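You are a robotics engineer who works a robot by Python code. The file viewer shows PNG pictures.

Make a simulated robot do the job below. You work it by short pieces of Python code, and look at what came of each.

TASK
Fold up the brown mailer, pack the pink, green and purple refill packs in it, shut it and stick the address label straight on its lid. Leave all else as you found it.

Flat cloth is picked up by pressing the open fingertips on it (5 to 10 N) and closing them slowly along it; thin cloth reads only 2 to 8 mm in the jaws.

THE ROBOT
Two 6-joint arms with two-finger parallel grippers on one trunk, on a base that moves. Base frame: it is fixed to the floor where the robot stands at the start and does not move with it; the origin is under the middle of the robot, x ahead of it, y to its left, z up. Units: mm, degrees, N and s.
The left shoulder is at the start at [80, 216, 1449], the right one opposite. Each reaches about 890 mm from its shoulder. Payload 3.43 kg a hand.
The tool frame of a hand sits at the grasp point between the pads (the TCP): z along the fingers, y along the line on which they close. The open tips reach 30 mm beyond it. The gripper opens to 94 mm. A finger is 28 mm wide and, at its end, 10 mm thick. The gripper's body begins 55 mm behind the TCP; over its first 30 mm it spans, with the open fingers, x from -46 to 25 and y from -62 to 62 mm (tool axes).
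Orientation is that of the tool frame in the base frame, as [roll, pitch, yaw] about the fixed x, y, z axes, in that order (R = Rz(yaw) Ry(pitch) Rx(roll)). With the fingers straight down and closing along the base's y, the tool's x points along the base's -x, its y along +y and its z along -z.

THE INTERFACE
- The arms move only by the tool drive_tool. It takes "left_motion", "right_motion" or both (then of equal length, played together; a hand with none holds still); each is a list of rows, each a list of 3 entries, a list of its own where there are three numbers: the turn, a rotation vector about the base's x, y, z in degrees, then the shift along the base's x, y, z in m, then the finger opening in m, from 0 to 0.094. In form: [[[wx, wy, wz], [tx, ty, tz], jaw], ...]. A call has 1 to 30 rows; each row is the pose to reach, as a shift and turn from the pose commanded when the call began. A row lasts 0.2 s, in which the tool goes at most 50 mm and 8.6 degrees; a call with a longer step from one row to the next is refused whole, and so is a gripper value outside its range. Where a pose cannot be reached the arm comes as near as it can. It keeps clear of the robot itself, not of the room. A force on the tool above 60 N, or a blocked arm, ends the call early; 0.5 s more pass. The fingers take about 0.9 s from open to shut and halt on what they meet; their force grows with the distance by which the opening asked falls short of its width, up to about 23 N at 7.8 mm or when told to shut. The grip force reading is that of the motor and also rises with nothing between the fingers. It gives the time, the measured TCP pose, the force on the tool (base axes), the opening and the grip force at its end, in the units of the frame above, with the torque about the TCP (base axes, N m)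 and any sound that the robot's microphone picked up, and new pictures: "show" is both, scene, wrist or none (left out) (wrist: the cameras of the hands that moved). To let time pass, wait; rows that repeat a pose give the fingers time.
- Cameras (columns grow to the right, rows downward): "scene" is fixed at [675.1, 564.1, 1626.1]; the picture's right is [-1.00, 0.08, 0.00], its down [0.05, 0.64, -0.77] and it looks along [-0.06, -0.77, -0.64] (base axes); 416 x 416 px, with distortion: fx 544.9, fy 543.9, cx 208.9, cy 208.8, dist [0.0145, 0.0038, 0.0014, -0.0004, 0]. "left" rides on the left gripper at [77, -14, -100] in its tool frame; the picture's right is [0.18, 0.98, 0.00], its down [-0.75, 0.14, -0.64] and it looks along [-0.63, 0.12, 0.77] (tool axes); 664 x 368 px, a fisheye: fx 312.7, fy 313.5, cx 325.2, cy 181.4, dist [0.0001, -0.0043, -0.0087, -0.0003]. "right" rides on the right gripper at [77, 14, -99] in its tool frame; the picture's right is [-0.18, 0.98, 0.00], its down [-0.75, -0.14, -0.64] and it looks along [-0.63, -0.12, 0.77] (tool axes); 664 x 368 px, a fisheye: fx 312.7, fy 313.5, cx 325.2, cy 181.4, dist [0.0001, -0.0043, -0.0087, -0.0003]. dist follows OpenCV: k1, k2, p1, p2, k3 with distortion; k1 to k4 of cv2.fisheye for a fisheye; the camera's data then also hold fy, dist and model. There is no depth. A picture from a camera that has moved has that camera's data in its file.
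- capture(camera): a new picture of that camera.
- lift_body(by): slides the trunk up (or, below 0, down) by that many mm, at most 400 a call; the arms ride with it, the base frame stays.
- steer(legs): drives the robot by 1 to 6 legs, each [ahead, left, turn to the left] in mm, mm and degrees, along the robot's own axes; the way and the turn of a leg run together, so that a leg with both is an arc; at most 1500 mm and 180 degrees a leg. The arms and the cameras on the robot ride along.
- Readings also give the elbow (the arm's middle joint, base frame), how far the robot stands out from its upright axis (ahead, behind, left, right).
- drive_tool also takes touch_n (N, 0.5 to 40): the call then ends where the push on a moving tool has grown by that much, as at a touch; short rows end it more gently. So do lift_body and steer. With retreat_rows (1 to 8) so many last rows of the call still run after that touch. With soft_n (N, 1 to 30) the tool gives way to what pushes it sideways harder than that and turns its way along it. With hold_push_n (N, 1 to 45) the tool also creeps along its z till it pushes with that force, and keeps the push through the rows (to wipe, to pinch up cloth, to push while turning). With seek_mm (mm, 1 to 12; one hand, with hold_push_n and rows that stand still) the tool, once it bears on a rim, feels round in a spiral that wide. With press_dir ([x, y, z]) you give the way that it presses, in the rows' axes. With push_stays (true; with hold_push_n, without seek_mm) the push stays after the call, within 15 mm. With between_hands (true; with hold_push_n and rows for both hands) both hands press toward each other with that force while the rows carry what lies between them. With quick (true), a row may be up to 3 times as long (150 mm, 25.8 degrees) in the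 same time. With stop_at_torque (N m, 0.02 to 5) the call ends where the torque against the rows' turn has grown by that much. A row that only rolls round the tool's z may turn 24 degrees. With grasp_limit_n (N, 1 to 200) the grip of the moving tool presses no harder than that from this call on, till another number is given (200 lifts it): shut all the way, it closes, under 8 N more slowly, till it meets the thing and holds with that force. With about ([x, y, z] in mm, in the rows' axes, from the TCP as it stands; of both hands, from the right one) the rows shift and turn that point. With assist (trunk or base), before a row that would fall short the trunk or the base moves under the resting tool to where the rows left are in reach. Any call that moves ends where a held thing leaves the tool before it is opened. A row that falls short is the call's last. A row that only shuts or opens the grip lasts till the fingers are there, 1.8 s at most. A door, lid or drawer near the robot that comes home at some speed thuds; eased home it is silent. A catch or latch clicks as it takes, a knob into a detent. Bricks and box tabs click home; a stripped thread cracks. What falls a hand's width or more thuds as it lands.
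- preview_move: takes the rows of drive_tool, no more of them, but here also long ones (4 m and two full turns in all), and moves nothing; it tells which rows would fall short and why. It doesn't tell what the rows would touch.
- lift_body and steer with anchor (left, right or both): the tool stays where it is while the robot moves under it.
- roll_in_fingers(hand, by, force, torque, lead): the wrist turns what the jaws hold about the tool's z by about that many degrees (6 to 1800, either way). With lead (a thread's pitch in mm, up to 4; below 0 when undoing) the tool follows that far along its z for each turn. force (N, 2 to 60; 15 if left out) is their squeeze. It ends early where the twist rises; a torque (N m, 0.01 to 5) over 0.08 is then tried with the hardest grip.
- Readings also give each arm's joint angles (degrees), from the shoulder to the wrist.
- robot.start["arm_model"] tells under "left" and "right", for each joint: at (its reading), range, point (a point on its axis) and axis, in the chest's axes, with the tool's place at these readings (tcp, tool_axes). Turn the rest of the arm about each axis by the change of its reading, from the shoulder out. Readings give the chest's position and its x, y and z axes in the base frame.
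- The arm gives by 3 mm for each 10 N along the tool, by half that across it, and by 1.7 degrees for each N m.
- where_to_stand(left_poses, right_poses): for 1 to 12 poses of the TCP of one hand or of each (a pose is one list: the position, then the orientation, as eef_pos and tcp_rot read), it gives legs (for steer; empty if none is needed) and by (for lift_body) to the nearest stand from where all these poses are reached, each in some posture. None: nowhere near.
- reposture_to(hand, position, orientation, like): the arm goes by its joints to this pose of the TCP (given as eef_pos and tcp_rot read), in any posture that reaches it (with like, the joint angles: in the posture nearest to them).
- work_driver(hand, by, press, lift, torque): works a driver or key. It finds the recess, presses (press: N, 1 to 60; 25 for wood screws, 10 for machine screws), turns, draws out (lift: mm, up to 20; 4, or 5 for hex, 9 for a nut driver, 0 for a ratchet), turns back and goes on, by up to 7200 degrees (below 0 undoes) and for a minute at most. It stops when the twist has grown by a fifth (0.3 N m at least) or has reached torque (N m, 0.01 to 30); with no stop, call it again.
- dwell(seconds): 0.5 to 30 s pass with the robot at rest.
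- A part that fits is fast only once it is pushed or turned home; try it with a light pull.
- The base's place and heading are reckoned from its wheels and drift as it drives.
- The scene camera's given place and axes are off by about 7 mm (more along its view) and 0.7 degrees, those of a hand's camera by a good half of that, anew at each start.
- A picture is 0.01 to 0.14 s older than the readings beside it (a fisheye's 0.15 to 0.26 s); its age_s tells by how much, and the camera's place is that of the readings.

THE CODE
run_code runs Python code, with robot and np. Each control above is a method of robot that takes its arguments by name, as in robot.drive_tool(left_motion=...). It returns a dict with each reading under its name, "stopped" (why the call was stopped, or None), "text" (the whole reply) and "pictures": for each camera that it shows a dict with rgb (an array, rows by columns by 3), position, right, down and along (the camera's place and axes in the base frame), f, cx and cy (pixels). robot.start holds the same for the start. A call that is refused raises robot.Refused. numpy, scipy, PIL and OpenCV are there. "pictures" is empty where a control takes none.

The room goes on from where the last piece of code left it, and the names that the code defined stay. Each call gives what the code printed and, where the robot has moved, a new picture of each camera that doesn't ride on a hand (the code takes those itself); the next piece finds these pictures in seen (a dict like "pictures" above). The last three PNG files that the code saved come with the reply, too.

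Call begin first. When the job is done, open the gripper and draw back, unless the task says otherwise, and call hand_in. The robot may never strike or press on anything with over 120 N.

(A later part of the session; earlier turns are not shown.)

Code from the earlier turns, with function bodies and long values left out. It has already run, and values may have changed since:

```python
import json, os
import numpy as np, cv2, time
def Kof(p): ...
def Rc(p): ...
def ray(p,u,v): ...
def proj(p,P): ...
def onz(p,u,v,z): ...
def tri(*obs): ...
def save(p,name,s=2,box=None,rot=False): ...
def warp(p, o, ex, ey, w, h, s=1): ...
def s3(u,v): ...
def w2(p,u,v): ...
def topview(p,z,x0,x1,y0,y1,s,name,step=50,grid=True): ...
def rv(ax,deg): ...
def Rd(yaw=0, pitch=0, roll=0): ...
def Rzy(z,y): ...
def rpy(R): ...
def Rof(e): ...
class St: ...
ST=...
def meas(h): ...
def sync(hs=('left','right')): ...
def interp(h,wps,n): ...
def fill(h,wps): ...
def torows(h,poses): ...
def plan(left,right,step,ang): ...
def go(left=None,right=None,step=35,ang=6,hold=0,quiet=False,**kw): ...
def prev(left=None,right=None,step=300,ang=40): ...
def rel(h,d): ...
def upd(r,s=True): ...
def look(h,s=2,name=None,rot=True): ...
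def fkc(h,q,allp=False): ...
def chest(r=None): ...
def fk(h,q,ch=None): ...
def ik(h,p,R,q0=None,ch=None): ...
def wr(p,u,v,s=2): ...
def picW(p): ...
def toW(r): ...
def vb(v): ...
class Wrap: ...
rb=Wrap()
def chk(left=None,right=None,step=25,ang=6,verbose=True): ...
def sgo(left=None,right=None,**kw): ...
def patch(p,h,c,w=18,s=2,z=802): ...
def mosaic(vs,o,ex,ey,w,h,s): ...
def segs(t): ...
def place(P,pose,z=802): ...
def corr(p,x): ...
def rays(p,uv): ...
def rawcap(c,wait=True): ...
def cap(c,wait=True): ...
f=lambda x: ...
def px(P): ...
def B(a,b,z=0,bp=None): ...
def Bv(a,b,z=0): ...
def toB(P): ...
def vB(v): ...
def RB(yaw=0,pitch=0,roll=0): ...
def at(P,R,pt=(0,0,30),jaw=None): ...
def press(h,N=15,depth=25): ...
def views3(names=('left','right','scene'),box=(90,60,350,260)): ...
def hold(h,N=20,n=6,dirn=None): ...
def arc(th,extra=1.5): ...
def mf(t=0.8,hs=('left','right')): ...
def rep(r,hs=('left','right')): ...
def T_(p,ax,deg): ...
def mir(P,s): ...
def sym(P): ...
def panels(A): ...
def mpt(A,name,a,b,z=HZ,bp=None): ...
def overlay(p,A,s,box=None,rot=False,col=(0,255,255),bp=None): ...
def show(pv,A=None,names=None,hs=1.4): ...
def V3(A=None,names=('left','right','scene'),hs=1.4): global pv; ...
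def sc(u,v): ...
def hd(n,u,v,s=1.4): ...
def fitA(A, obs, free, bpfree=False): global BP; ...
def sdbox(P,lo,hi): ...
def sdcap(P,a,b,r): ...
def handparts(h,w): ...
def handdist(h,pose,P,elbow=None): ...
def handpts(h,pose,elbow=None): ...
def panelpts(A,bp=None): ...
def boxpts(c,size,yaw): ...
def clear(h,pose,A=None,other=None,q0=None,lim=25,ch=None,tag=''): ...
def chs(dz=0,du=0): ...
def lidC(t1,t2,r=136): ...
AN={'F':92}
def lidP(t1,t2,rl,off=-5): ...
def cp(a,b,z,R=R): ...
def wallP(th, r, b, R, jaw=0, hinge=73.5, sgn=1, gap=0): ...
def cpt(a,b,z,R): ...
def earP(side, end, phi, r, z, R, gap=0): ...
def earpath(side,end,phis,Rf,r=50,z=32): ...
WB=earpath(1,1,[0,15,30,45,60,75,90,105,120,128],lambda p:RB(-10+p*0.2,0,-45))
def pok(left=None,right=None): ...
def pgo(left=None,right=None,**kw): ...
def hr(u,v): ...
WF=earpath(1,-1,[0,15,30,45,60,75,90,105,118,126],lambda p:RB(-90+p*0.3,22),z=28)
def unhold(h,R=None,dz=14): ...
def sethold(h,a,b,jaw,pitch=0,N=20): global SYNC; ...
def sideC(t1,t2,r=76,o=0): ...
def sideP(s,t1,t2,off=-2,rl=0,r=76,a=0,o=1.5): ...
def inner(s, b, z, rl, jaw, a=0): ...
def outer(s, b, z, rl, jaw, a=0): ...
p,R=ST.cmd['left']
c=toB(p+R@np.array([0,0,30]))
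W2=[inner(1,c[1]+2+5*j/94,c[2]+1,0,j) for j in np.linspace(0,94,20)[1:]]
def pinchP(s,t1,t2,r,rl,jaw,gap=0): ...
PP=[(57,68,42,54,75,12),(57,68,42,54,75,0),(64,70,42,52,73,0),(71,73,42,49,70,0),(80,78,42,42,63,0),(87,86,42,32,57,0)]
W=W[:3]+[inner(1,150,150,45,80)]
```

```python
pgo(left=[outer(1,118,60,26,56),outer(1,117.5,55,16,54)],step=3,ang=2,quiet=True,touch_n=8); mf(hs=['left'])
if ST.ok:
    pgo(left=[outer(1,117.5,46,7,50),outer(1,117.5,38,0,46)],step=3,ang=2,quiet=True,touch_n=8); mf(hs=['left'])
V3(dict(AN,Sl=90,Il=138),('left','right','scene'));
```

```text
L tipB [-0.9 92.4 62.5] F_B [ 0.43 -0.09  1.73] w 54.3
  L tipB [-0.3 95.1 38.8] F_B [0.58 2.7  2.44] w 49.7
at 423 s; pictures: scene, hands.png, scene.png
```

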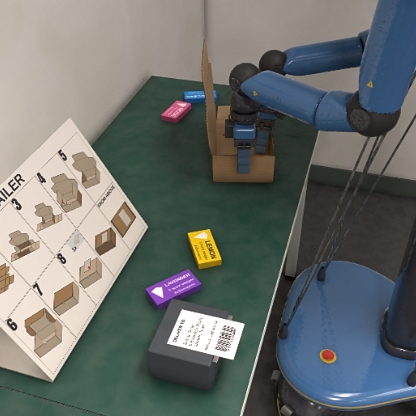

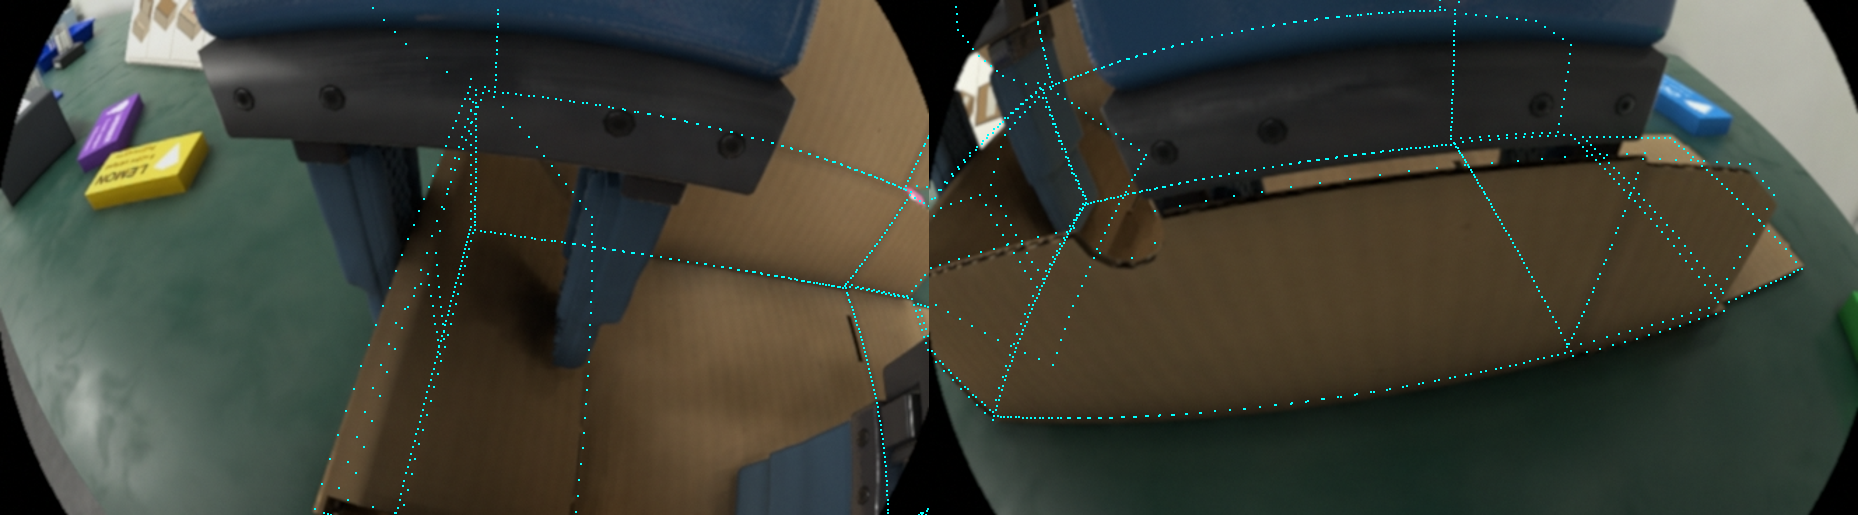

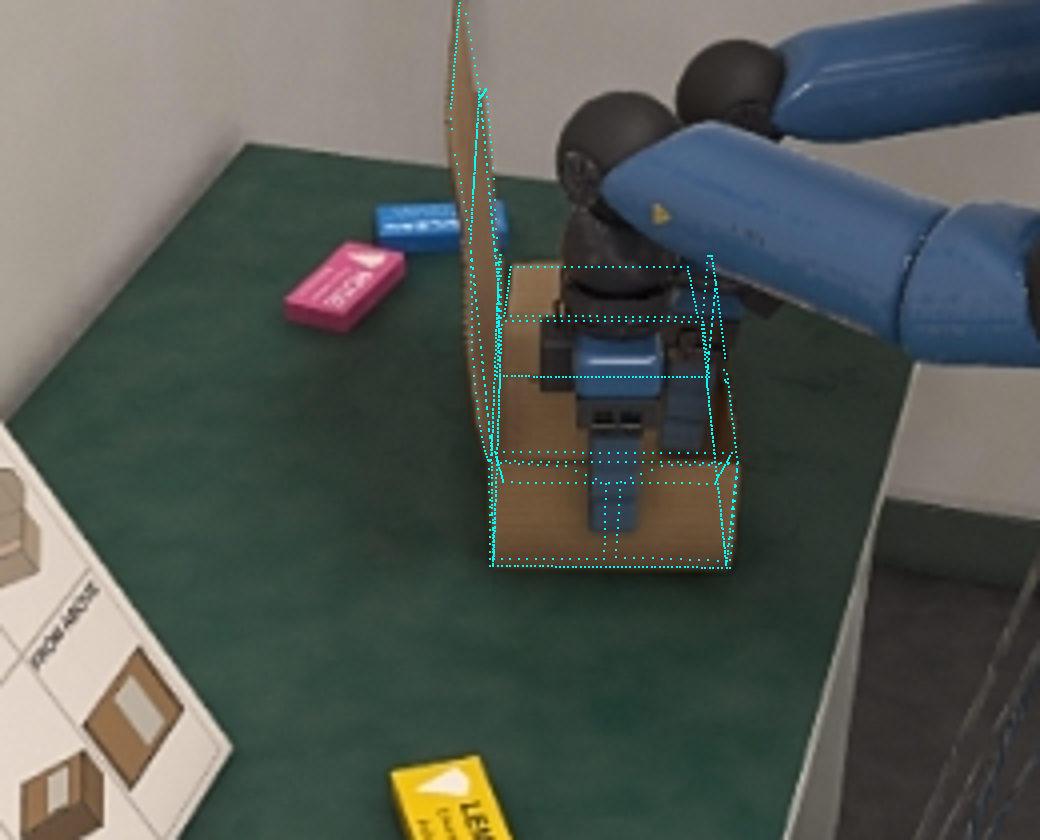

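```python
for jaw,z in [(38,32),(30,27),(23,24),(17,23)]:
    r=go(left=[outer(1,117.5,z,0,jaw)],step=2,hold=3,quiet=True,touch_n=10); rep(r,['left']); mf(0.5,hs=['left'])
    if not ST.ok: break
V3(dict(AN,Sl=90,Il=172),('left','scene'));
```

```text
L p [ 689.1 -343.9  863.1] tipB [ 0.6 99.8 33.1] F_B [1.3 1.6 2.4] w 38.9 g 1.9 q [-26  -3   0  92   0 -88  42]
 STOPPED: stopped in row 7 (left hand): the force on the tool changed by as much as was asked; the commanded pose now li
 | right_still pressing with: 22
 L p [ 689.1 -343.9  863.1] tipB [ 0.6 99.8 33.1] F_B [1.3 1.6 2.4] w 38.9 g 1.9 q [-26  -3   0  92   0 -88  42]
 STOPPED: stopped in row 7 (left hand): the force on the tool changed by as much as was asked; the commanded pose now li
 | right_still pressing with: 22
  L tipB [ 0.6 99.9 32.9] F_B [0.13 0.03 1.09] w 38.6
at 426 s; pictures: scene, hands.png, scene.png
```

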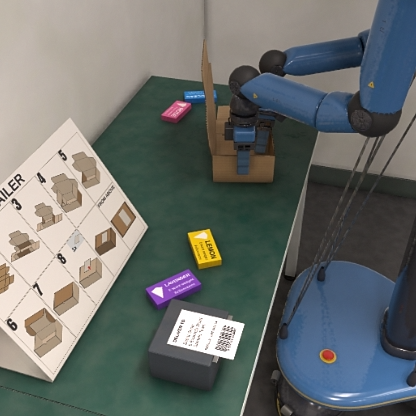

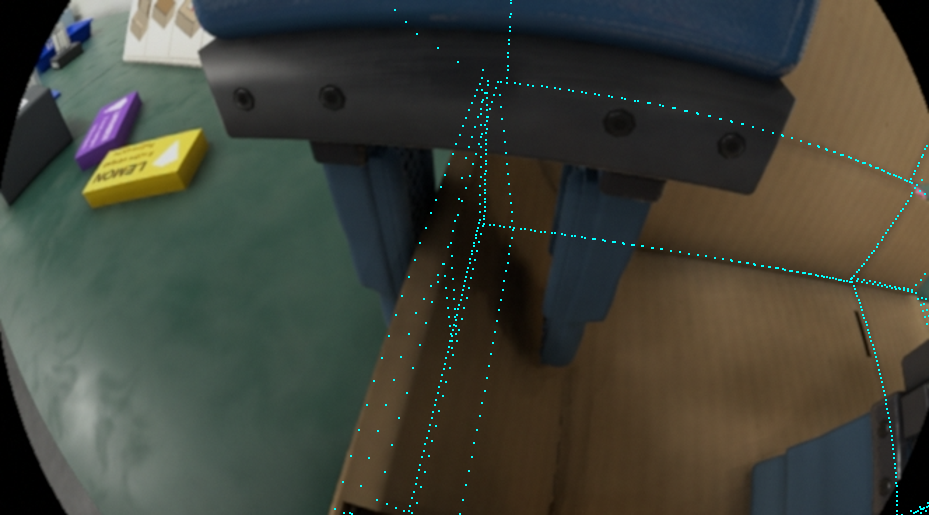

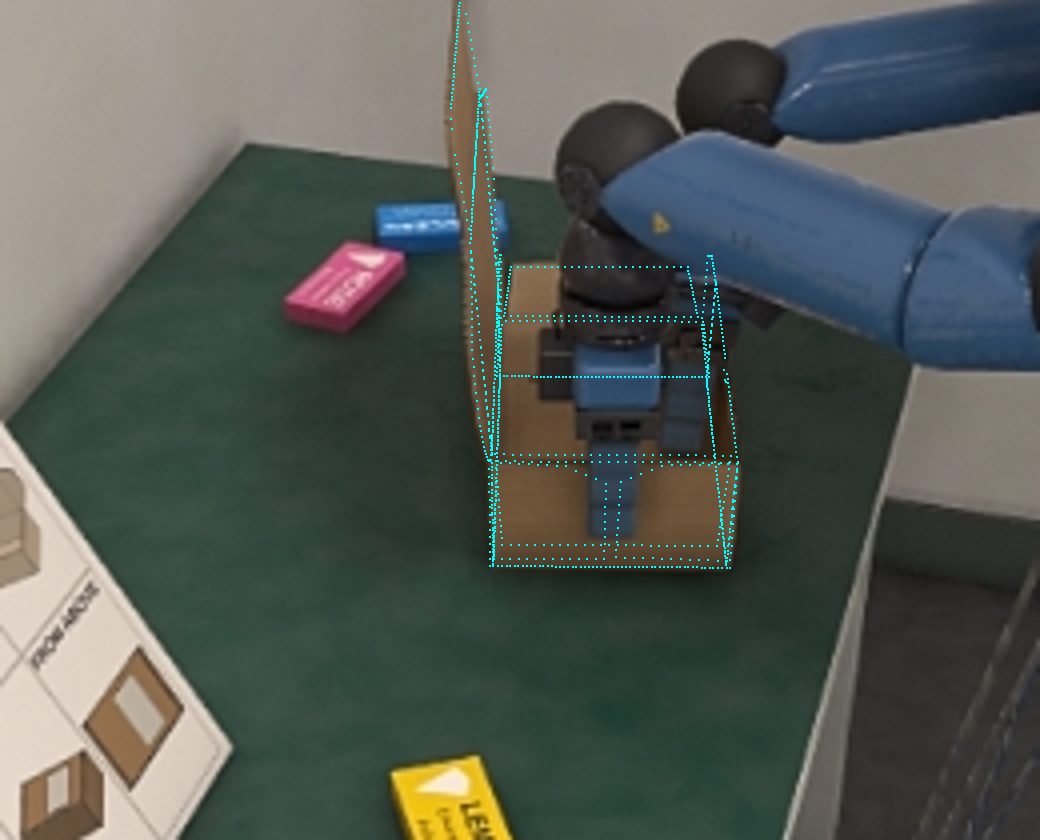

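```python
sync(['left'])
for jaw,z in [(34,29),(30,26),(26,24),(22,23),(18,23)]:
    r=go(left=[outer(1,120,z,0,ST.jaw['left'])[:2]+(ST.jaw['left'],)][:0]+[(outer(1,120,z,0,jaw)[0],RB(),ST.jaw['left']),outer(1,120,z,0,jaw)],step=4,hold=3,quiet=True); rep(r,['left']); 
    if not ST.ok or np.linalg.norm(r['left_contact_force'])>12: break
V3(dict(AN,Sl=90,Il=172),('left','scene'));
```

```text
L p [ 687.7 -341.5  858.8] tipB [ -0.1 102.7  28.8] F_B [ 0.1 -1.8  0. ] w 34.4 g 0.8 q [-26  -3   0  91   0 -88  42]
 | right_still pressing with: 22
 L p [ 686.2 -339.4  856.4] tipB [ -0.9 105.1  26.4] F_B [-0.6 -1.5  0.4] w 30.6 g 0.9 q [-25  -4   0  90   0 -87  42]
 | right_still pressing with: 22
 L p [ 686.9 -338.6  856.4] tipB [ -0.2 105.4  26.4] F_B [-0.7 -3.8  3.4] w 28.2 g 6.6 q [-25  -4   0  90   0 -87  41]
 | right_still pressing with: 22
 L p [ 687.4 -337.2  856.4] tipB [  0.7 106.3  26.4] F_B [-0.5 -4.4  5.7] w 26.1 g 11.0 q [-24  -4   0  91   1 -86  41]
 | right_still pressing with: 22
 L p [ 686.9 -335.9  856.3] tipB [  0.6 107.7  26.3] F_B [-1.  -4.7  5.9] w 23.6 g 13.7 q [-24  -4   0  91   1 -86  40]
 | right_still pressing with: 22
at 434 s; pictures: scene, hands.png, scene.png
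```

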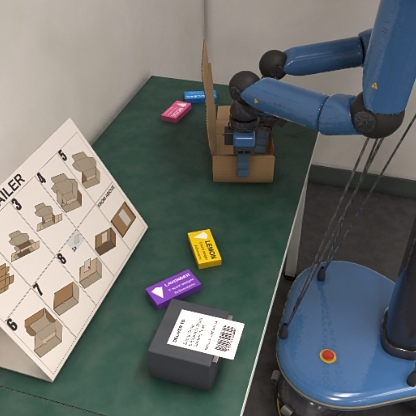

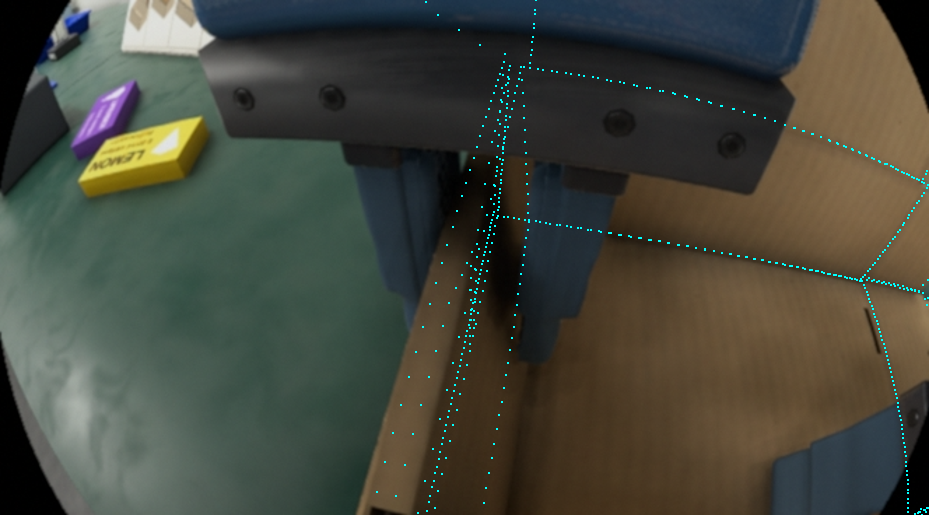

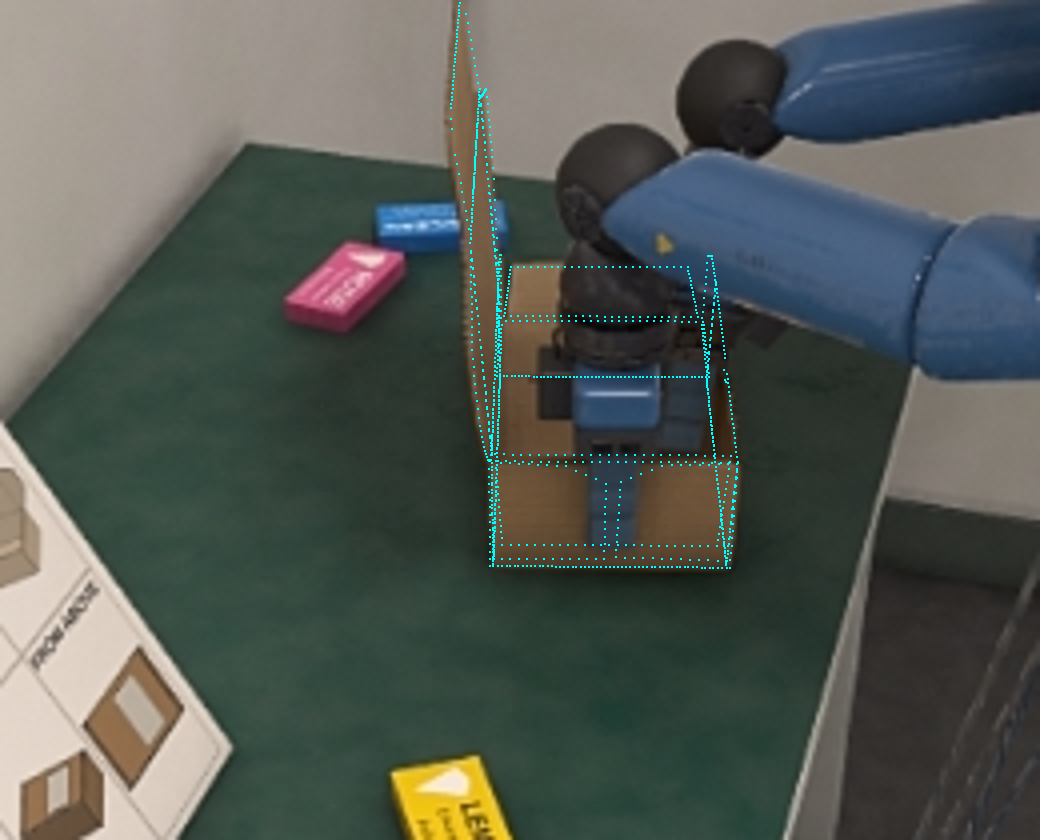

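```python
for jaw,bc in [(14,111.5),(10,112.5),(5,113)]:
    r=go(left=[at(B(0,bc,25),RB(),jaw=jaw)],step=4,hold=4,quiet=True); rep(r,['left']); 
    if not ST.ok or np.linalg.norm(r['left_contact_force'])>20 or r['left_width']<14: break
V3(dict(AN,Sl=90,Il=180),('left','scene'));
```

```text
L p [ 685.1 -335.8  856.2] tipB [ -1.  108.1  26.2] F_B [-1.5 -5.6  3.5] w 21.3 g 17.1 q [-24  -4   0  92   1 -86  40]
 | right_still pressing with: 22
 L p [ 687.2 -333.5  855.9] tipB [  1.7 109.8  25.9] F_B [-0.3 -6.1  3.3] w 18.9 g 18.6 q [-24  -4   0  92   1 -86  40]
 | right_still pressing with: 22
 L p [ 687.2 -333.4  855.9] tipB [  1.7 109.8  25.9] F_B [-0.6 -5.8  3.2] w 18.9 g 18.1 q [-24  -4   0  92   1 -86  40]
 | right_still pressing with: 22
at 438 s; pictures: scene, hands.png, scene.png
```

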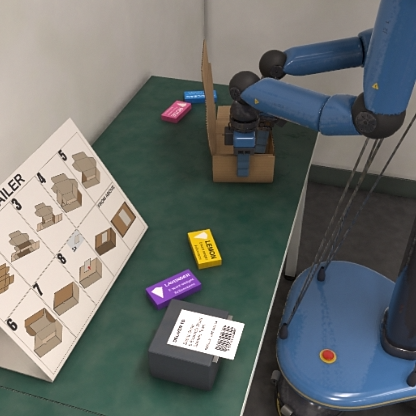

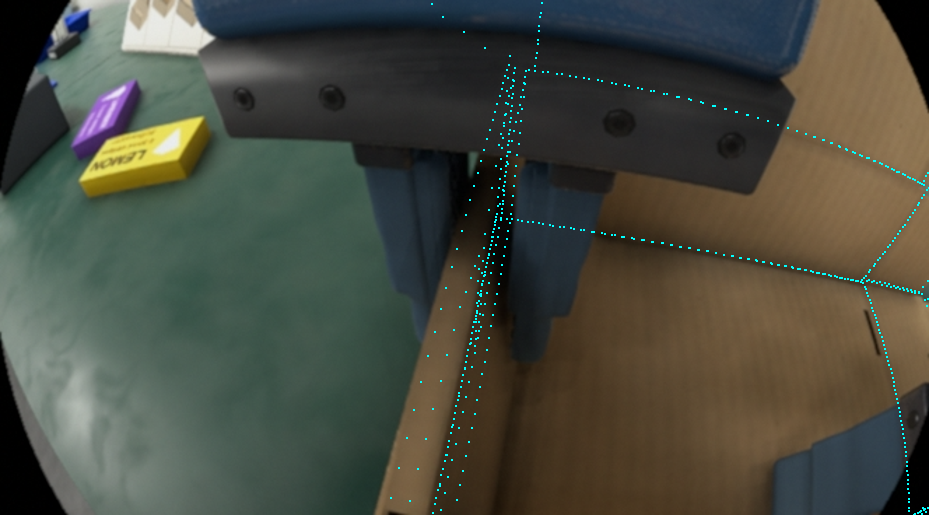

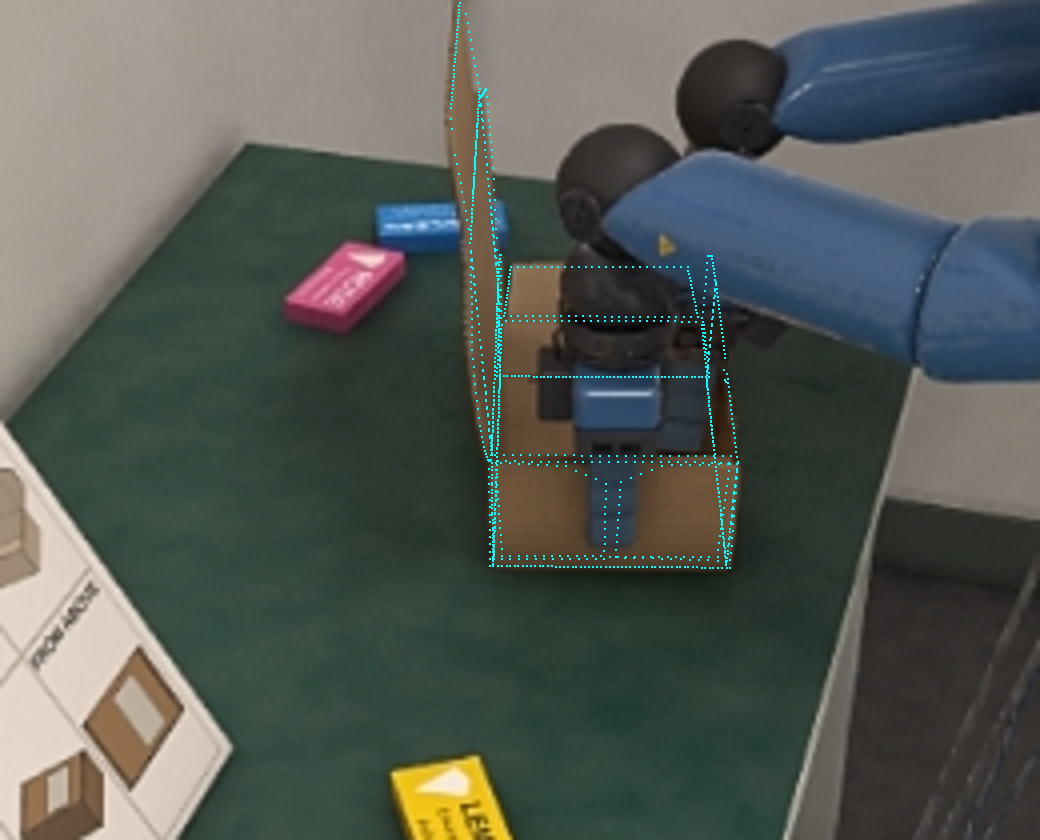

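```python
r=go(left=[at(B(0,105.5,26),RB(),jaw=32)],step=4,hold=4,quiet=True); rep(r,['left'])
sync(['left'])
r=go(left=[at(B(0,105,9),RB())],step=2,quiet=True,touch_n=6); rep(r,['left'])
if ST.ok:
  for jaw,bc,z in [(22,108,9),(12,110.5,10),(0,113,11)]:
    r=go(left=[at(B(0,bc,z),RB(),jaw=jaw)],step=4,hold=4,quiet=True); rep(r,['left']); 
    if not ST.ok or np.linalg.norm(r['left_contact_force'])>20 or r['left_width']<14: break
V3(dict(AN,Sl=90,Il=180),('left',));
```

```text
L p [ 685.7 -337.8  856.4] tipB [ -1.  106.9  26.4] F_B [ 0.1 -0.2  0.6] w 31.9 g 0.3 q [-25  -4   0  91   0 -87  42]
 | right_still pressing with: 22
 L p [ 687.5 -340.5  838.5] tipB [ -0.  103.7   8.5] F_B [-0.3  0.7  0.5] w 32.2 g 0.8 q [-26  -3   0  87   0 -84  42]
 | right_still pressing with: 22
 L p [ 687.7 -337.8  840. ] tipB [  0.7 106.2  10. ] F_B [-1.   1.2  1.7] w 24.7 g 7.7 q [-25  -3   0  87   0 -84  41]
 | right_still pressing with: 22
 L p [ 687.2 -334.7  839.8] tipB [  1.1 109.1   9.8] F_B [0.4 3.9 1.7] w 17.5 g 13.7 q [-24  -3   0  88   1 -84  40]
 | right_still pressing with: 22
 L p [ 686.5 -331.   840.9] tipB [  1.6 113.2  10.9] F_B [ 0.9  1.4 -1.7] w 13.1 g 21.4 q [-24  -4   0  88   0 -85  40]
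 | right_still pressing with: 22
at 446 s; pictures: scene, hands.png
```

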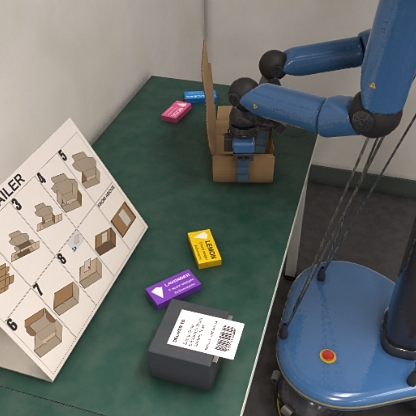

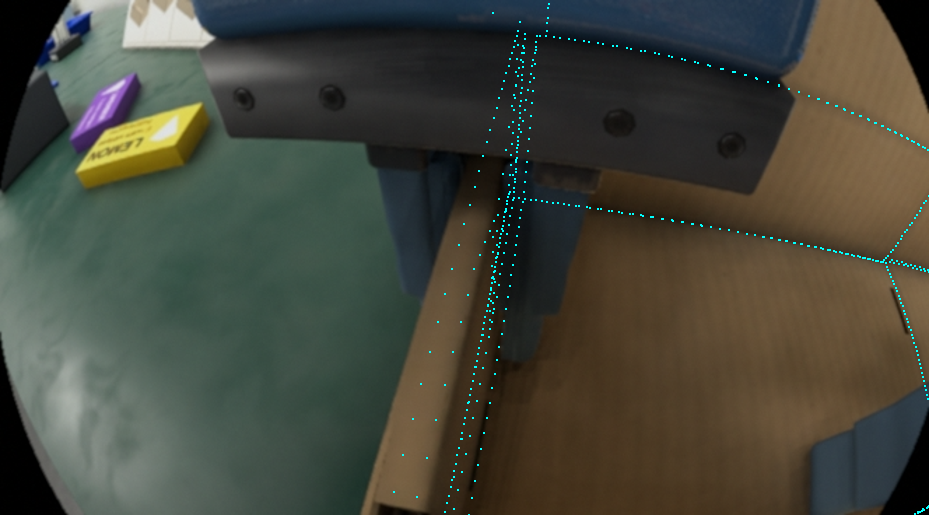

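```python
print(r['text'][-600:])
for bc,z in [(116,11),(113,9),(113,13),(113,11)]:
    r=go(left=[at(B(0,bc,z),RB(),jaw=0)],step=2,hold=2,quiet=True); rep(r,['left']); print([l for l in r['text'].split('\n') if 'sound' in l or 'click' in l or 'hear' in l])
```

```text
ce: [-2.6, -1.5, 23.3]
right_mean force: [-2.05, -0.92, 21.83]
right_still pressing with: 22
right_wrist_torque: [-0.03, 0.28, 0.05]
right_width: 70.2
right_gripper_force: 0.0
right_joint angles: [-22.4, -8.6, 0.0, 91.4, -0.7, -76.2, 6.4]
right_elbow: [120.2, -728.5, 1113.4]
left joints allow a turn about the tool's z of: [210.0, -130.0]
trunk travel left (down, up): [-809.0, 31.0]
robot x, y, heading: [142.1, -497.8, -21.1]
stands out: [428.0, 403.0, 346.0, 364.0]
chest position: [139.4, -497.7, 1477.2]
chest axes: [[0.9343, -0.3565, 0.0014], [0.3565, 0.9343, -0.0001], [-0.0013, 0.0006, 1.0]]
 L p [ 686.4 -330.8  841. ] tipB [  1.6 113.4  11. ] F_B [ 0.7 -6.4 -2.9] w 13.1 g 21.7 q [-24  -4   0  88   0 -84  40]
 | right_still pressing with: 22
[]
 L p [ 686.5 -330.9  840.9] tipB [  1.6 113.3  10.9] F_B [0.6 1.8 4.3] w 13.1 g 21.1 q [-24  -3   0  88   0 -84  40]
 | right_still pressing with: 22
[]
 L p [ 686.5 -330.9  840.9] tipB [  1.6 113.3  10.9] F_B [ 0.   2.2 -4.3] w 13.1 g 21.2 q [-24  -4   0  88   0 -85  40]
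 | right_still pressing with: 22
[]
 L p [ 686.6 -331.   840.9] tipB [  1.6 113.2  10.9] F_B [-0.5  3.2 -1. ] w 13.1 g 21.1 q [-24  -3   0  88   0 -85  40]
 | right_still pressing with: 22
[]
at 450 s; pictures: scene
```

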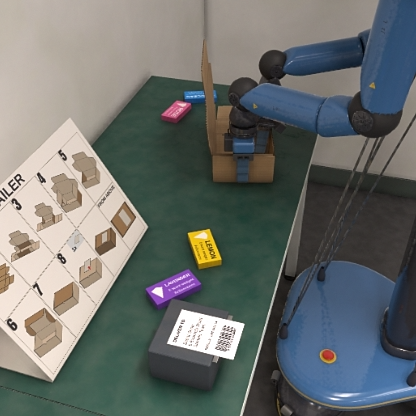

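```python
for jaw in (20,34,60):
    r=go(left=[at(B(0,113,11),RB(),jaw=jaw)],hold=3,quiet=True); rep(r,['left'])
sync(['left'])
pgo(left=[at(B(0,105,60),RB())],step=8,quiet=True)
V3(dict(AN,Sl=90,Il=180),('left','scene'),2);
```

```text
L p [ 686.1 -332.1  841. ] tipB [  0.8 112.2  11. ] F_B [-0.1  0.3 -0.5] w 20.3 g 0.1 q [-24  -3   0  88   0 -85  40]
 | right_still pressing with: 22
 L p [ 686.4 -331.6  840.5] tipB [  1.3 112.5  10.5] F_B [ 0.1  0.1 -0.7] w 33.9 g 0.0 q [-24  -4   0  88   0 -84  40]
 | right_still pressing with: 22
 L p [ 685.7 -332.5  840.1] tipB [  0.4 111.9  10.1] F_B [-0.5 -0.  -0.8] w 60.1 g 0.2 q [-24  -4   0  88   0 -84  40]
 | right_still pressing with: 22
 | heard: click, click
at 457 s; pictures: scene, hands.png, scene.png
```

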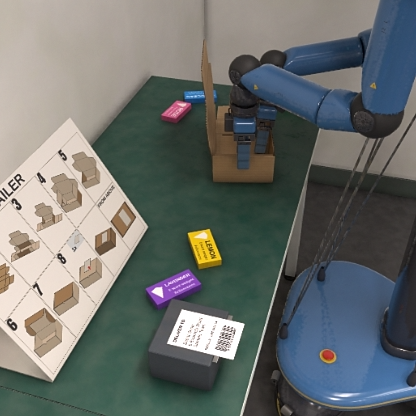

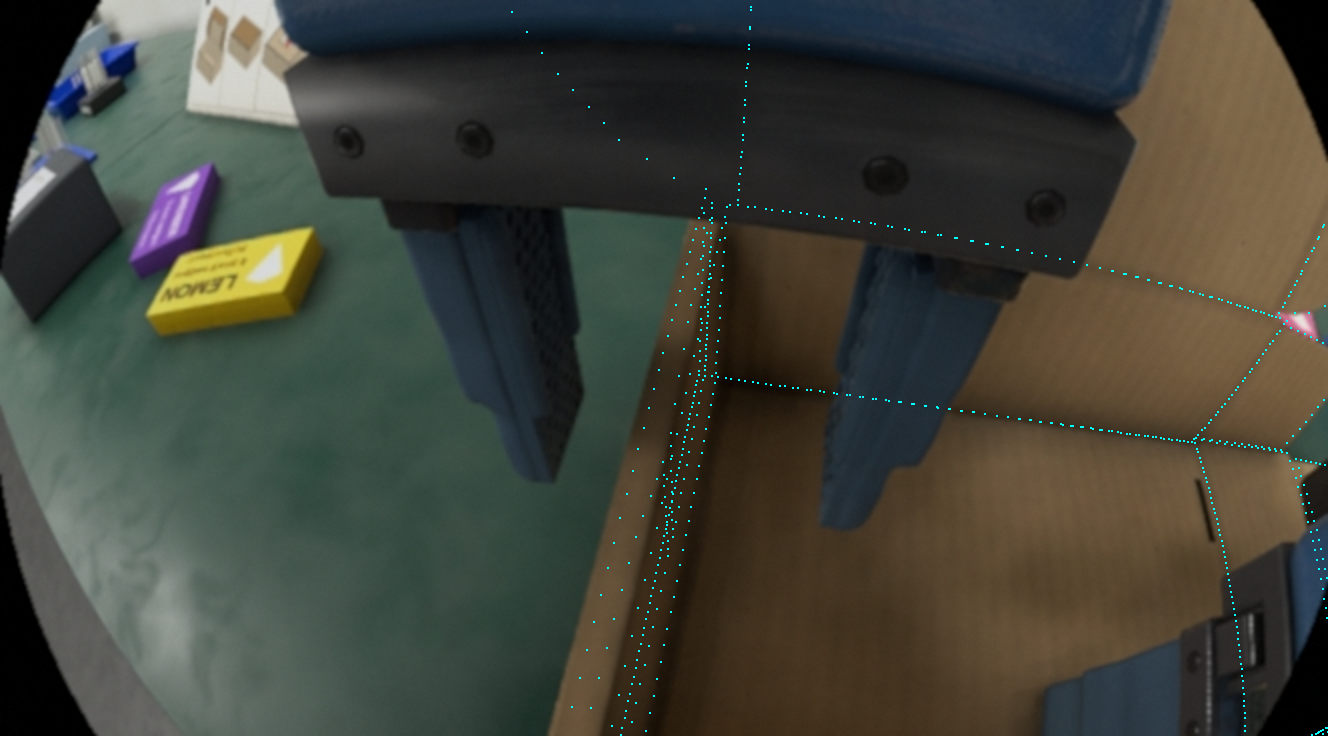

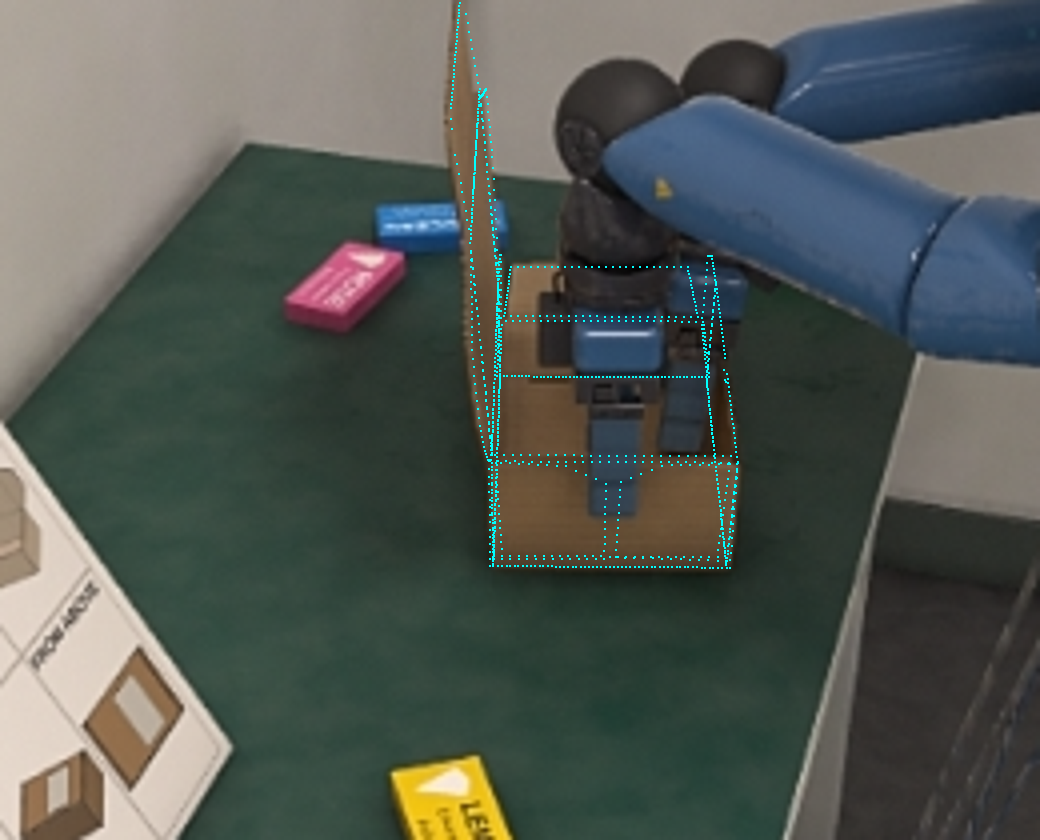

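```python
AN.update(Sl=90,Il=180); SYNC=True
pgo(left=[at(B(0,110,100),RB()),at(B(-5,170,105),RB())],step=15,quiet=True)
unhold('right',RB())
pgo(right=[at(B(-20,-50,30),RB()),at(B(-10,-50,100),RB())],step=12,quiet=True)
w=at(B(-5,10,95),RB(70,10),jaw=94); clear('right',w,AN,ST.cmd['left'])
pgo(right=[at(B(-15,-30,100),RB(35,5)),w],step=15,quiet=True,hold=2)
AN['F']=91
V3(AN,('right','scene'),2);
```

```text
r q [-26  -1  99   9 -94 -59]  zmin 93
at 467 s; pictures: scene, hands.png, scene.png
```

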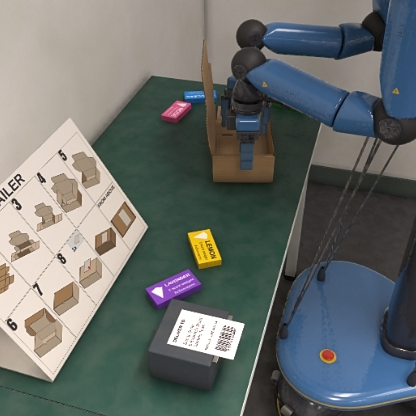

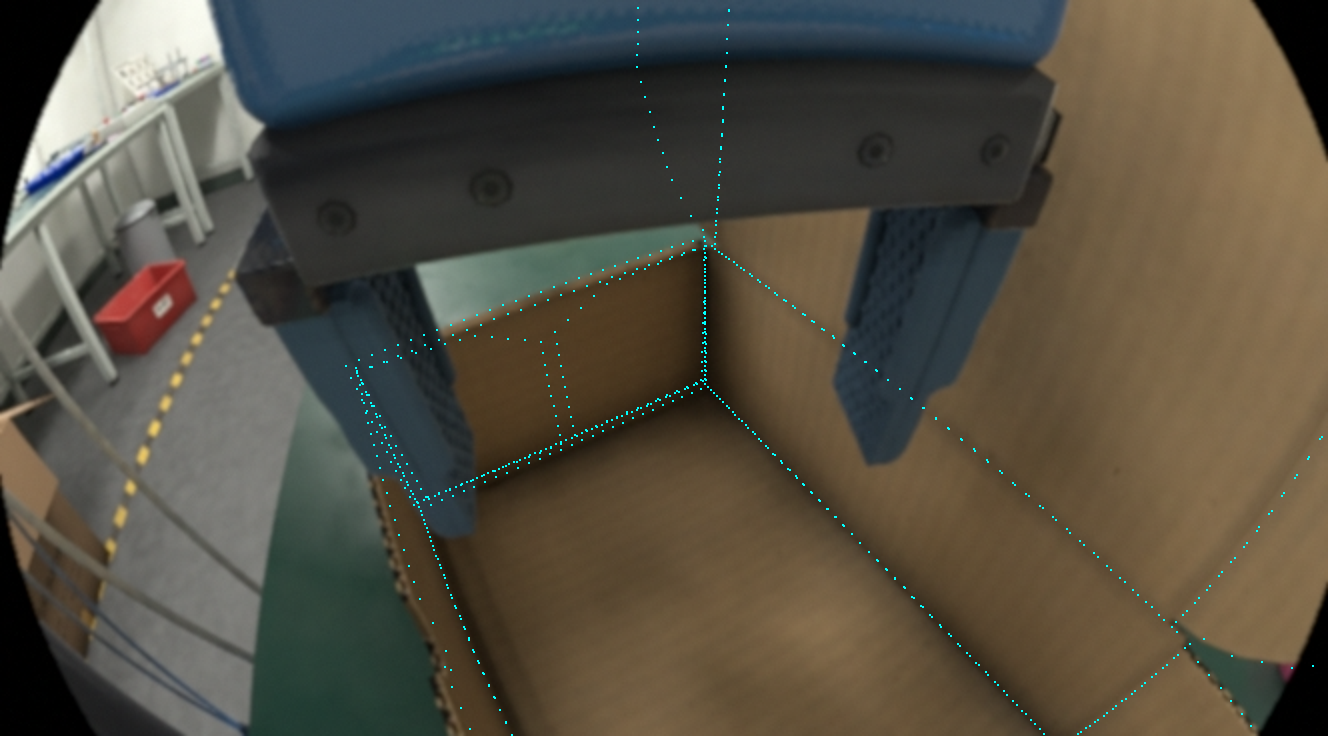

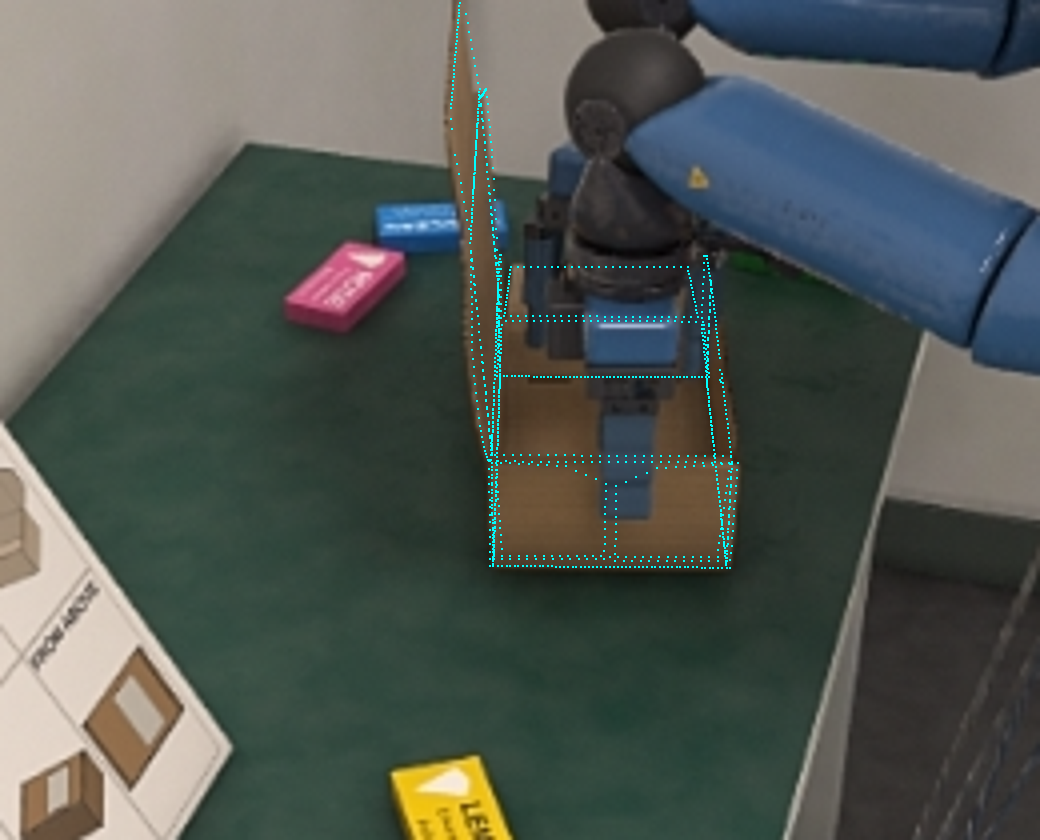

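```python
AN['F']=89
pgo(right=[at(B(-10,-100,105),RB(30,0),jaw=0),at(B(0,-235,105),RB(10,0,25)),at(B(60,-245,75),RB(10,0,40))],step=20,quiet=True)
pgo(left=[at(B(-20,45,105),RB(),jaw=70),at(B(-40,45,60),RB())],step=15,quiet=True)
sethold('left',-49,45,70,6.5,20)
WB=earpath(-1,1,[0,15,30,45,60,75,90,105,120,128],lambda p:RB(10-p*0.2,0,45),z=30)
W0=[at(B(110,-225,55),RB(10,0,45))]
clear('right',W0[0],AN,ST.cmd['left'],lim=20)
for w,p in WB: clear('right',w,dict(AN,Br=p),ST.cmd['left'],lim=15,tag=str(p))
WF=earpath(-1,-1,[0,15,30,45,60,75,90,105,118,126],lambda p:RB(90-p*0.3,22),z=28)
for w,p in WF: clear('right',w,dict(AN,Br=92,Fr=p),ST.cmd['left'],lim=15,tag=str(p))
V3(AN,('left','right'));
```

```text
right hand would fall short: row 10 (row 10: the arm is stretched; short by 5.0 mm and 1.0 degrees; the last pose is in reach with the trunk moved by -50.0 mm; with assist the robot looks for a place from which the rows are in reach)
Traceback (most recent call last):
  File "code72", line 3, in <module>
    pgo(right=[at(B(-10,-100,105),RB(30,0),jaw=0),at(B(0,-235,105),RB(10,0,25)),at(B(60,-245,75),RB(10,0,40))],step=20,quiet=True)
    ~~~^^^^^^^^^^^^^^^^^^^^^^^^^^^^^^^^^^^^^^^^^^^^^^^^^^^^^^^^^^^^^^^^^^^^^^^^^^^^^^^^^^^^^^^^^^^^^^^^^^^^^^^^^^^^^^^^^^^^^^^^^^^
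  File "code47", line 11, in pgo
    if not pok(left,right): raise RuntimeError('preview short')
                            ^^^^^^^^^^^^^^^^^^^^^^^^^^^^^^^^^^^
RuntimeError: preview short
at 467 s; pictures: scene
```

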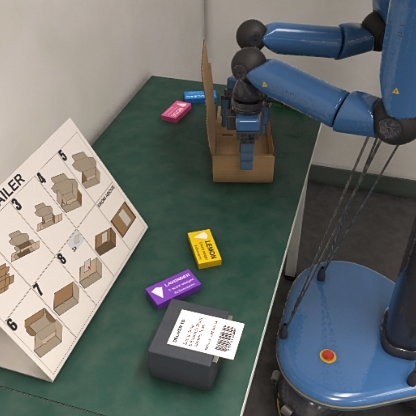

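```python
pgo(right=[at(B(-10,-100,105),RB(30,0),jaw=0),at(B(-10,-230,110),RB(10,0,20))],left=[at(B(-10,185,110),RB())],step=20,quiet=True)
r=rb.lift_body(by=-60); upd(r)
pgo(left=[at(B(-10,185,98),RB(0,8)),at(B(-20,45,98),RB(0,8),jaw=70),at(B(-35,45,60),RB())],step=15,quiet=True)
sethold('left',-49,45,70,6.5,20)
WB=earpath(-1,1,[0,15,30,45,60,75,90,105,120,128],lambda p:RB(10-p*0.2,0,45),z=30)
W0=[at(B(40,-235,60),RB(10,0,35)),at(B(105,-215,50),RB(10,0,45))]
for w in W0: clear('right',w,AN,ST.cmd['left'],lim=20)
for w,p in WB: clear('right',w,dict(AN,Br=p),ST.cmd['left'],lim=15,tag=str(p))
WF=earpath(-1,-1,[0,15,30,45,60,75,90,105,118,126],lambda p:RB(90-p*0.3,22),z=28)
for w,p in WF: clear('right',w,dict(AN,Br=92,Fr=p),ST.cmd['left'],lim=15,tag=str(p))
V3(AN,('left','right'));
```

```text
L p [ 655.3 -266.   882. ] tipB [-10.2 184.3  52. ] F_B [-0.4  0.5 -0.5] w 60.1 g 0.2 q [ -14  -13    0  115    0 -102   30]
 R p [ 776.4 -673.7  880.1] tipB [  -9.7 -231.1   51.9] F_B [ 0.9  0.4 -0.2] w 0.0 g 18.1 q [  14   12    0   85   16 -110  -37]
 L p [ 657.1 -410.5  833.4] tipB [-48.8  45.    3.4] F_B [-1.   3.  13.7] w 69.1 g 0.1 q [-39  -2   0  96   0 -94  55]
 | left_still pressing with: 14
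 L p [ 655.6 -412.1  834.3] tipB [-47.3  43.8   4.5] F_B [-0.1  2.9 21.2] w 69.1 g 0.0 q [-42  -4   0  98  -5 -90  58]
 | left_still pressing with: 20
 r q [  17   27   59   26 -109  -39]  zmin 54 
 r q [ 14  49  12  33 -91 -47] IKERR 14 zmin 43 
0 r q [ 10  46  12  35 -88 -46] IKERR 4 zmin 23 
15 r q [ 11  35  35  36 -97 -39]  zmin 23 f+/Br:-1 f-/Br:1
30 r q [  13   29   46   37 -100  -35]  zmin 23 f+/Br:0 f-/Br:3
45 r q [  13   23   54   38 -102  -31]  zmin 23 f+/Br:-0 f-/Br:4
60 r q [  14   19   62   40 -102  -27]  zmin 23 f+/Br:0 f-/Br:5 body/Dr:14
75 r q [  13   14   68   41 -101  -23]  zmin 23 f+/Br:0 f-/Br:6
90 r q [ 12  11  72  42 -99 -19]  zmin 23 f+/Br:0
105 r q [ 11   8  76  43 -97 -15]  zmin 23 f+/Br:0
120 r q [ 10   6  78  44 -95 -12]  zmin 23 f+/Br:0
128 r q [  9   5  80  44 -93 -10]  zmin 23 f+/Br:0
0 r q [  14   -6  101   20 -106 -117]  zmin 23 f-/Fr:1
15 r q [  14   -4  100   20 -104 -112]  zmin 23 f-/Fr:-2
30 r q [  13   -4   99   21 -102 -107]  zmin 23 f+/Fr:6 f-/Fr:-1
45 r q [  12   -3   99   22 -100 -101]  zmin 23 f+/Fr:4 f-/Fr:-0
60 r q [ 10  -3  99  22 -98 -95]  zmin 23 f+/Fr:1 f-/Fr:-1
75 r q [  7  -4  99  22 -95 -89]  zmin 23 f+/Fr:-1 f-/Fr:1
90 r q [  5  -5 100  22 -93 -83]  zmin 23 f+/Fr:-0 f-/Fr:4
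105 r q [  3  -6 102  21 -90 -76]  zmin 23 f+/Fr:0
118 r q [  0  -8 103  21 -88 -70]  zmin 23 f+/Fr:0
126 r q [ -2  -9 105  20 -86 -66]  zmin 23 f+/Fr:-1
at 483 s; pictures: scene, hands.png
```

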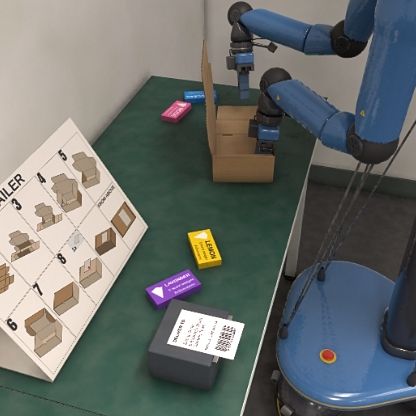

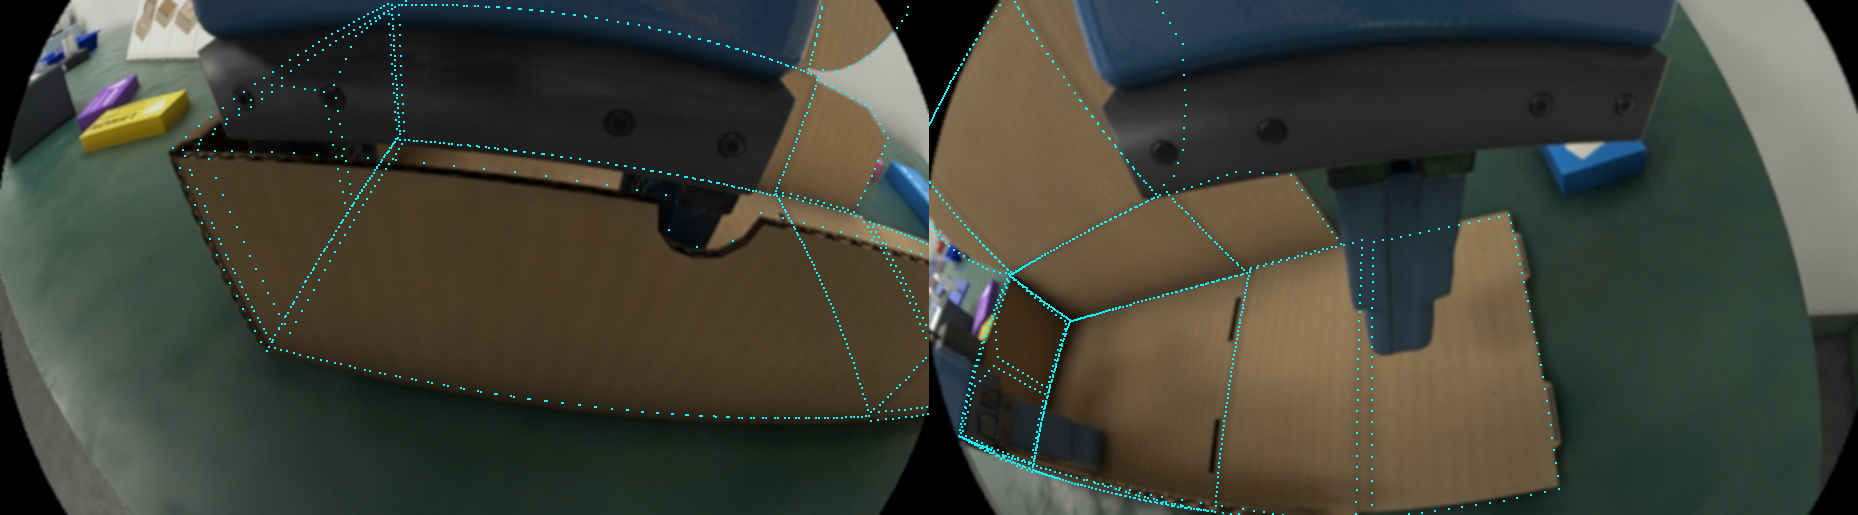

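```python
WB=earpath(-1,1,[0,15,30,45,60,75,90,105,120,128],lambda p:RB(-10-p*0.05,0,45),z=30)
WB[0]=(earP(-1,1,0,52,30,RB(-10,0,45),14),0)
W0=[at(B(40,-225,55),RB(-5,0,35)),at(B(104,-212,45),RB(-10,0,45))]
for w in W0: clear('right',w,AN,ST.cmd['left'],lim=20)
for w,p in WB[:4]: clear('right',w,dict(AN,Br=p),ST.cmd['left'],lim=15,tag=str(p))
assert pok(right=W0+[w for w,p in WB])
pgo(right=W0+[WB[0][0]],step=15,quiet=True)
SYNC=False
pgo(right=[w for w,p in WB[1:7]],step=5,quiet=True,touch_n=6); mf()
if ST.ok:
    pgo(right=[w for w,p in WB[7:]],step=5,quiet=True,touch_n=6); mf(1.2,hs=['right'])
    V3(dict(AN,Br=128),('right',)); os.rename('hands.png','hands0.png')
    pgo(right=[earP(-1,1,100,50,30,RB(-14,0,45)),at(B(15,-150,45),RB(-10,0,40))],step=8,quiet=True)
    AN['Br']=90
SYNC=True; V3(AN,('right',));
```

```text
r q [  18   20   68   31 -105  -25]  zmin 49 
 r q [ 17  34  39  41 -94 -28]  zmin 38 
0 r q [ 12  28  46  42 -92 -24]  zmin 23 
15 r q [ 14  22  56  42 -95 -22]  zmin 23 f+/Br:-1 f-/Br:-0
30 r q [ 15  19  60  42 -96 -21]  zmin 23 f+/Br:-1 f-/Br:1
45 r q [ 15  16  65  42 -97 -20]  zmin 23 f+/Br:0 f-/Br:3
  L tipB [-47.3  43.6   4.5] F_B [-0.37  4.09 20.68] w 69.4
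  R tipB [  21.1 -123.8   30.9] F_B [ 0.49 -0.87  0.17] w 0.0
  R tipB [ 23.8 -90.9  29.4] F_B [-0.56 -1.11  0.45] w 0.0
at 499 s; pictures: scene, hands0.png, hands.png
```

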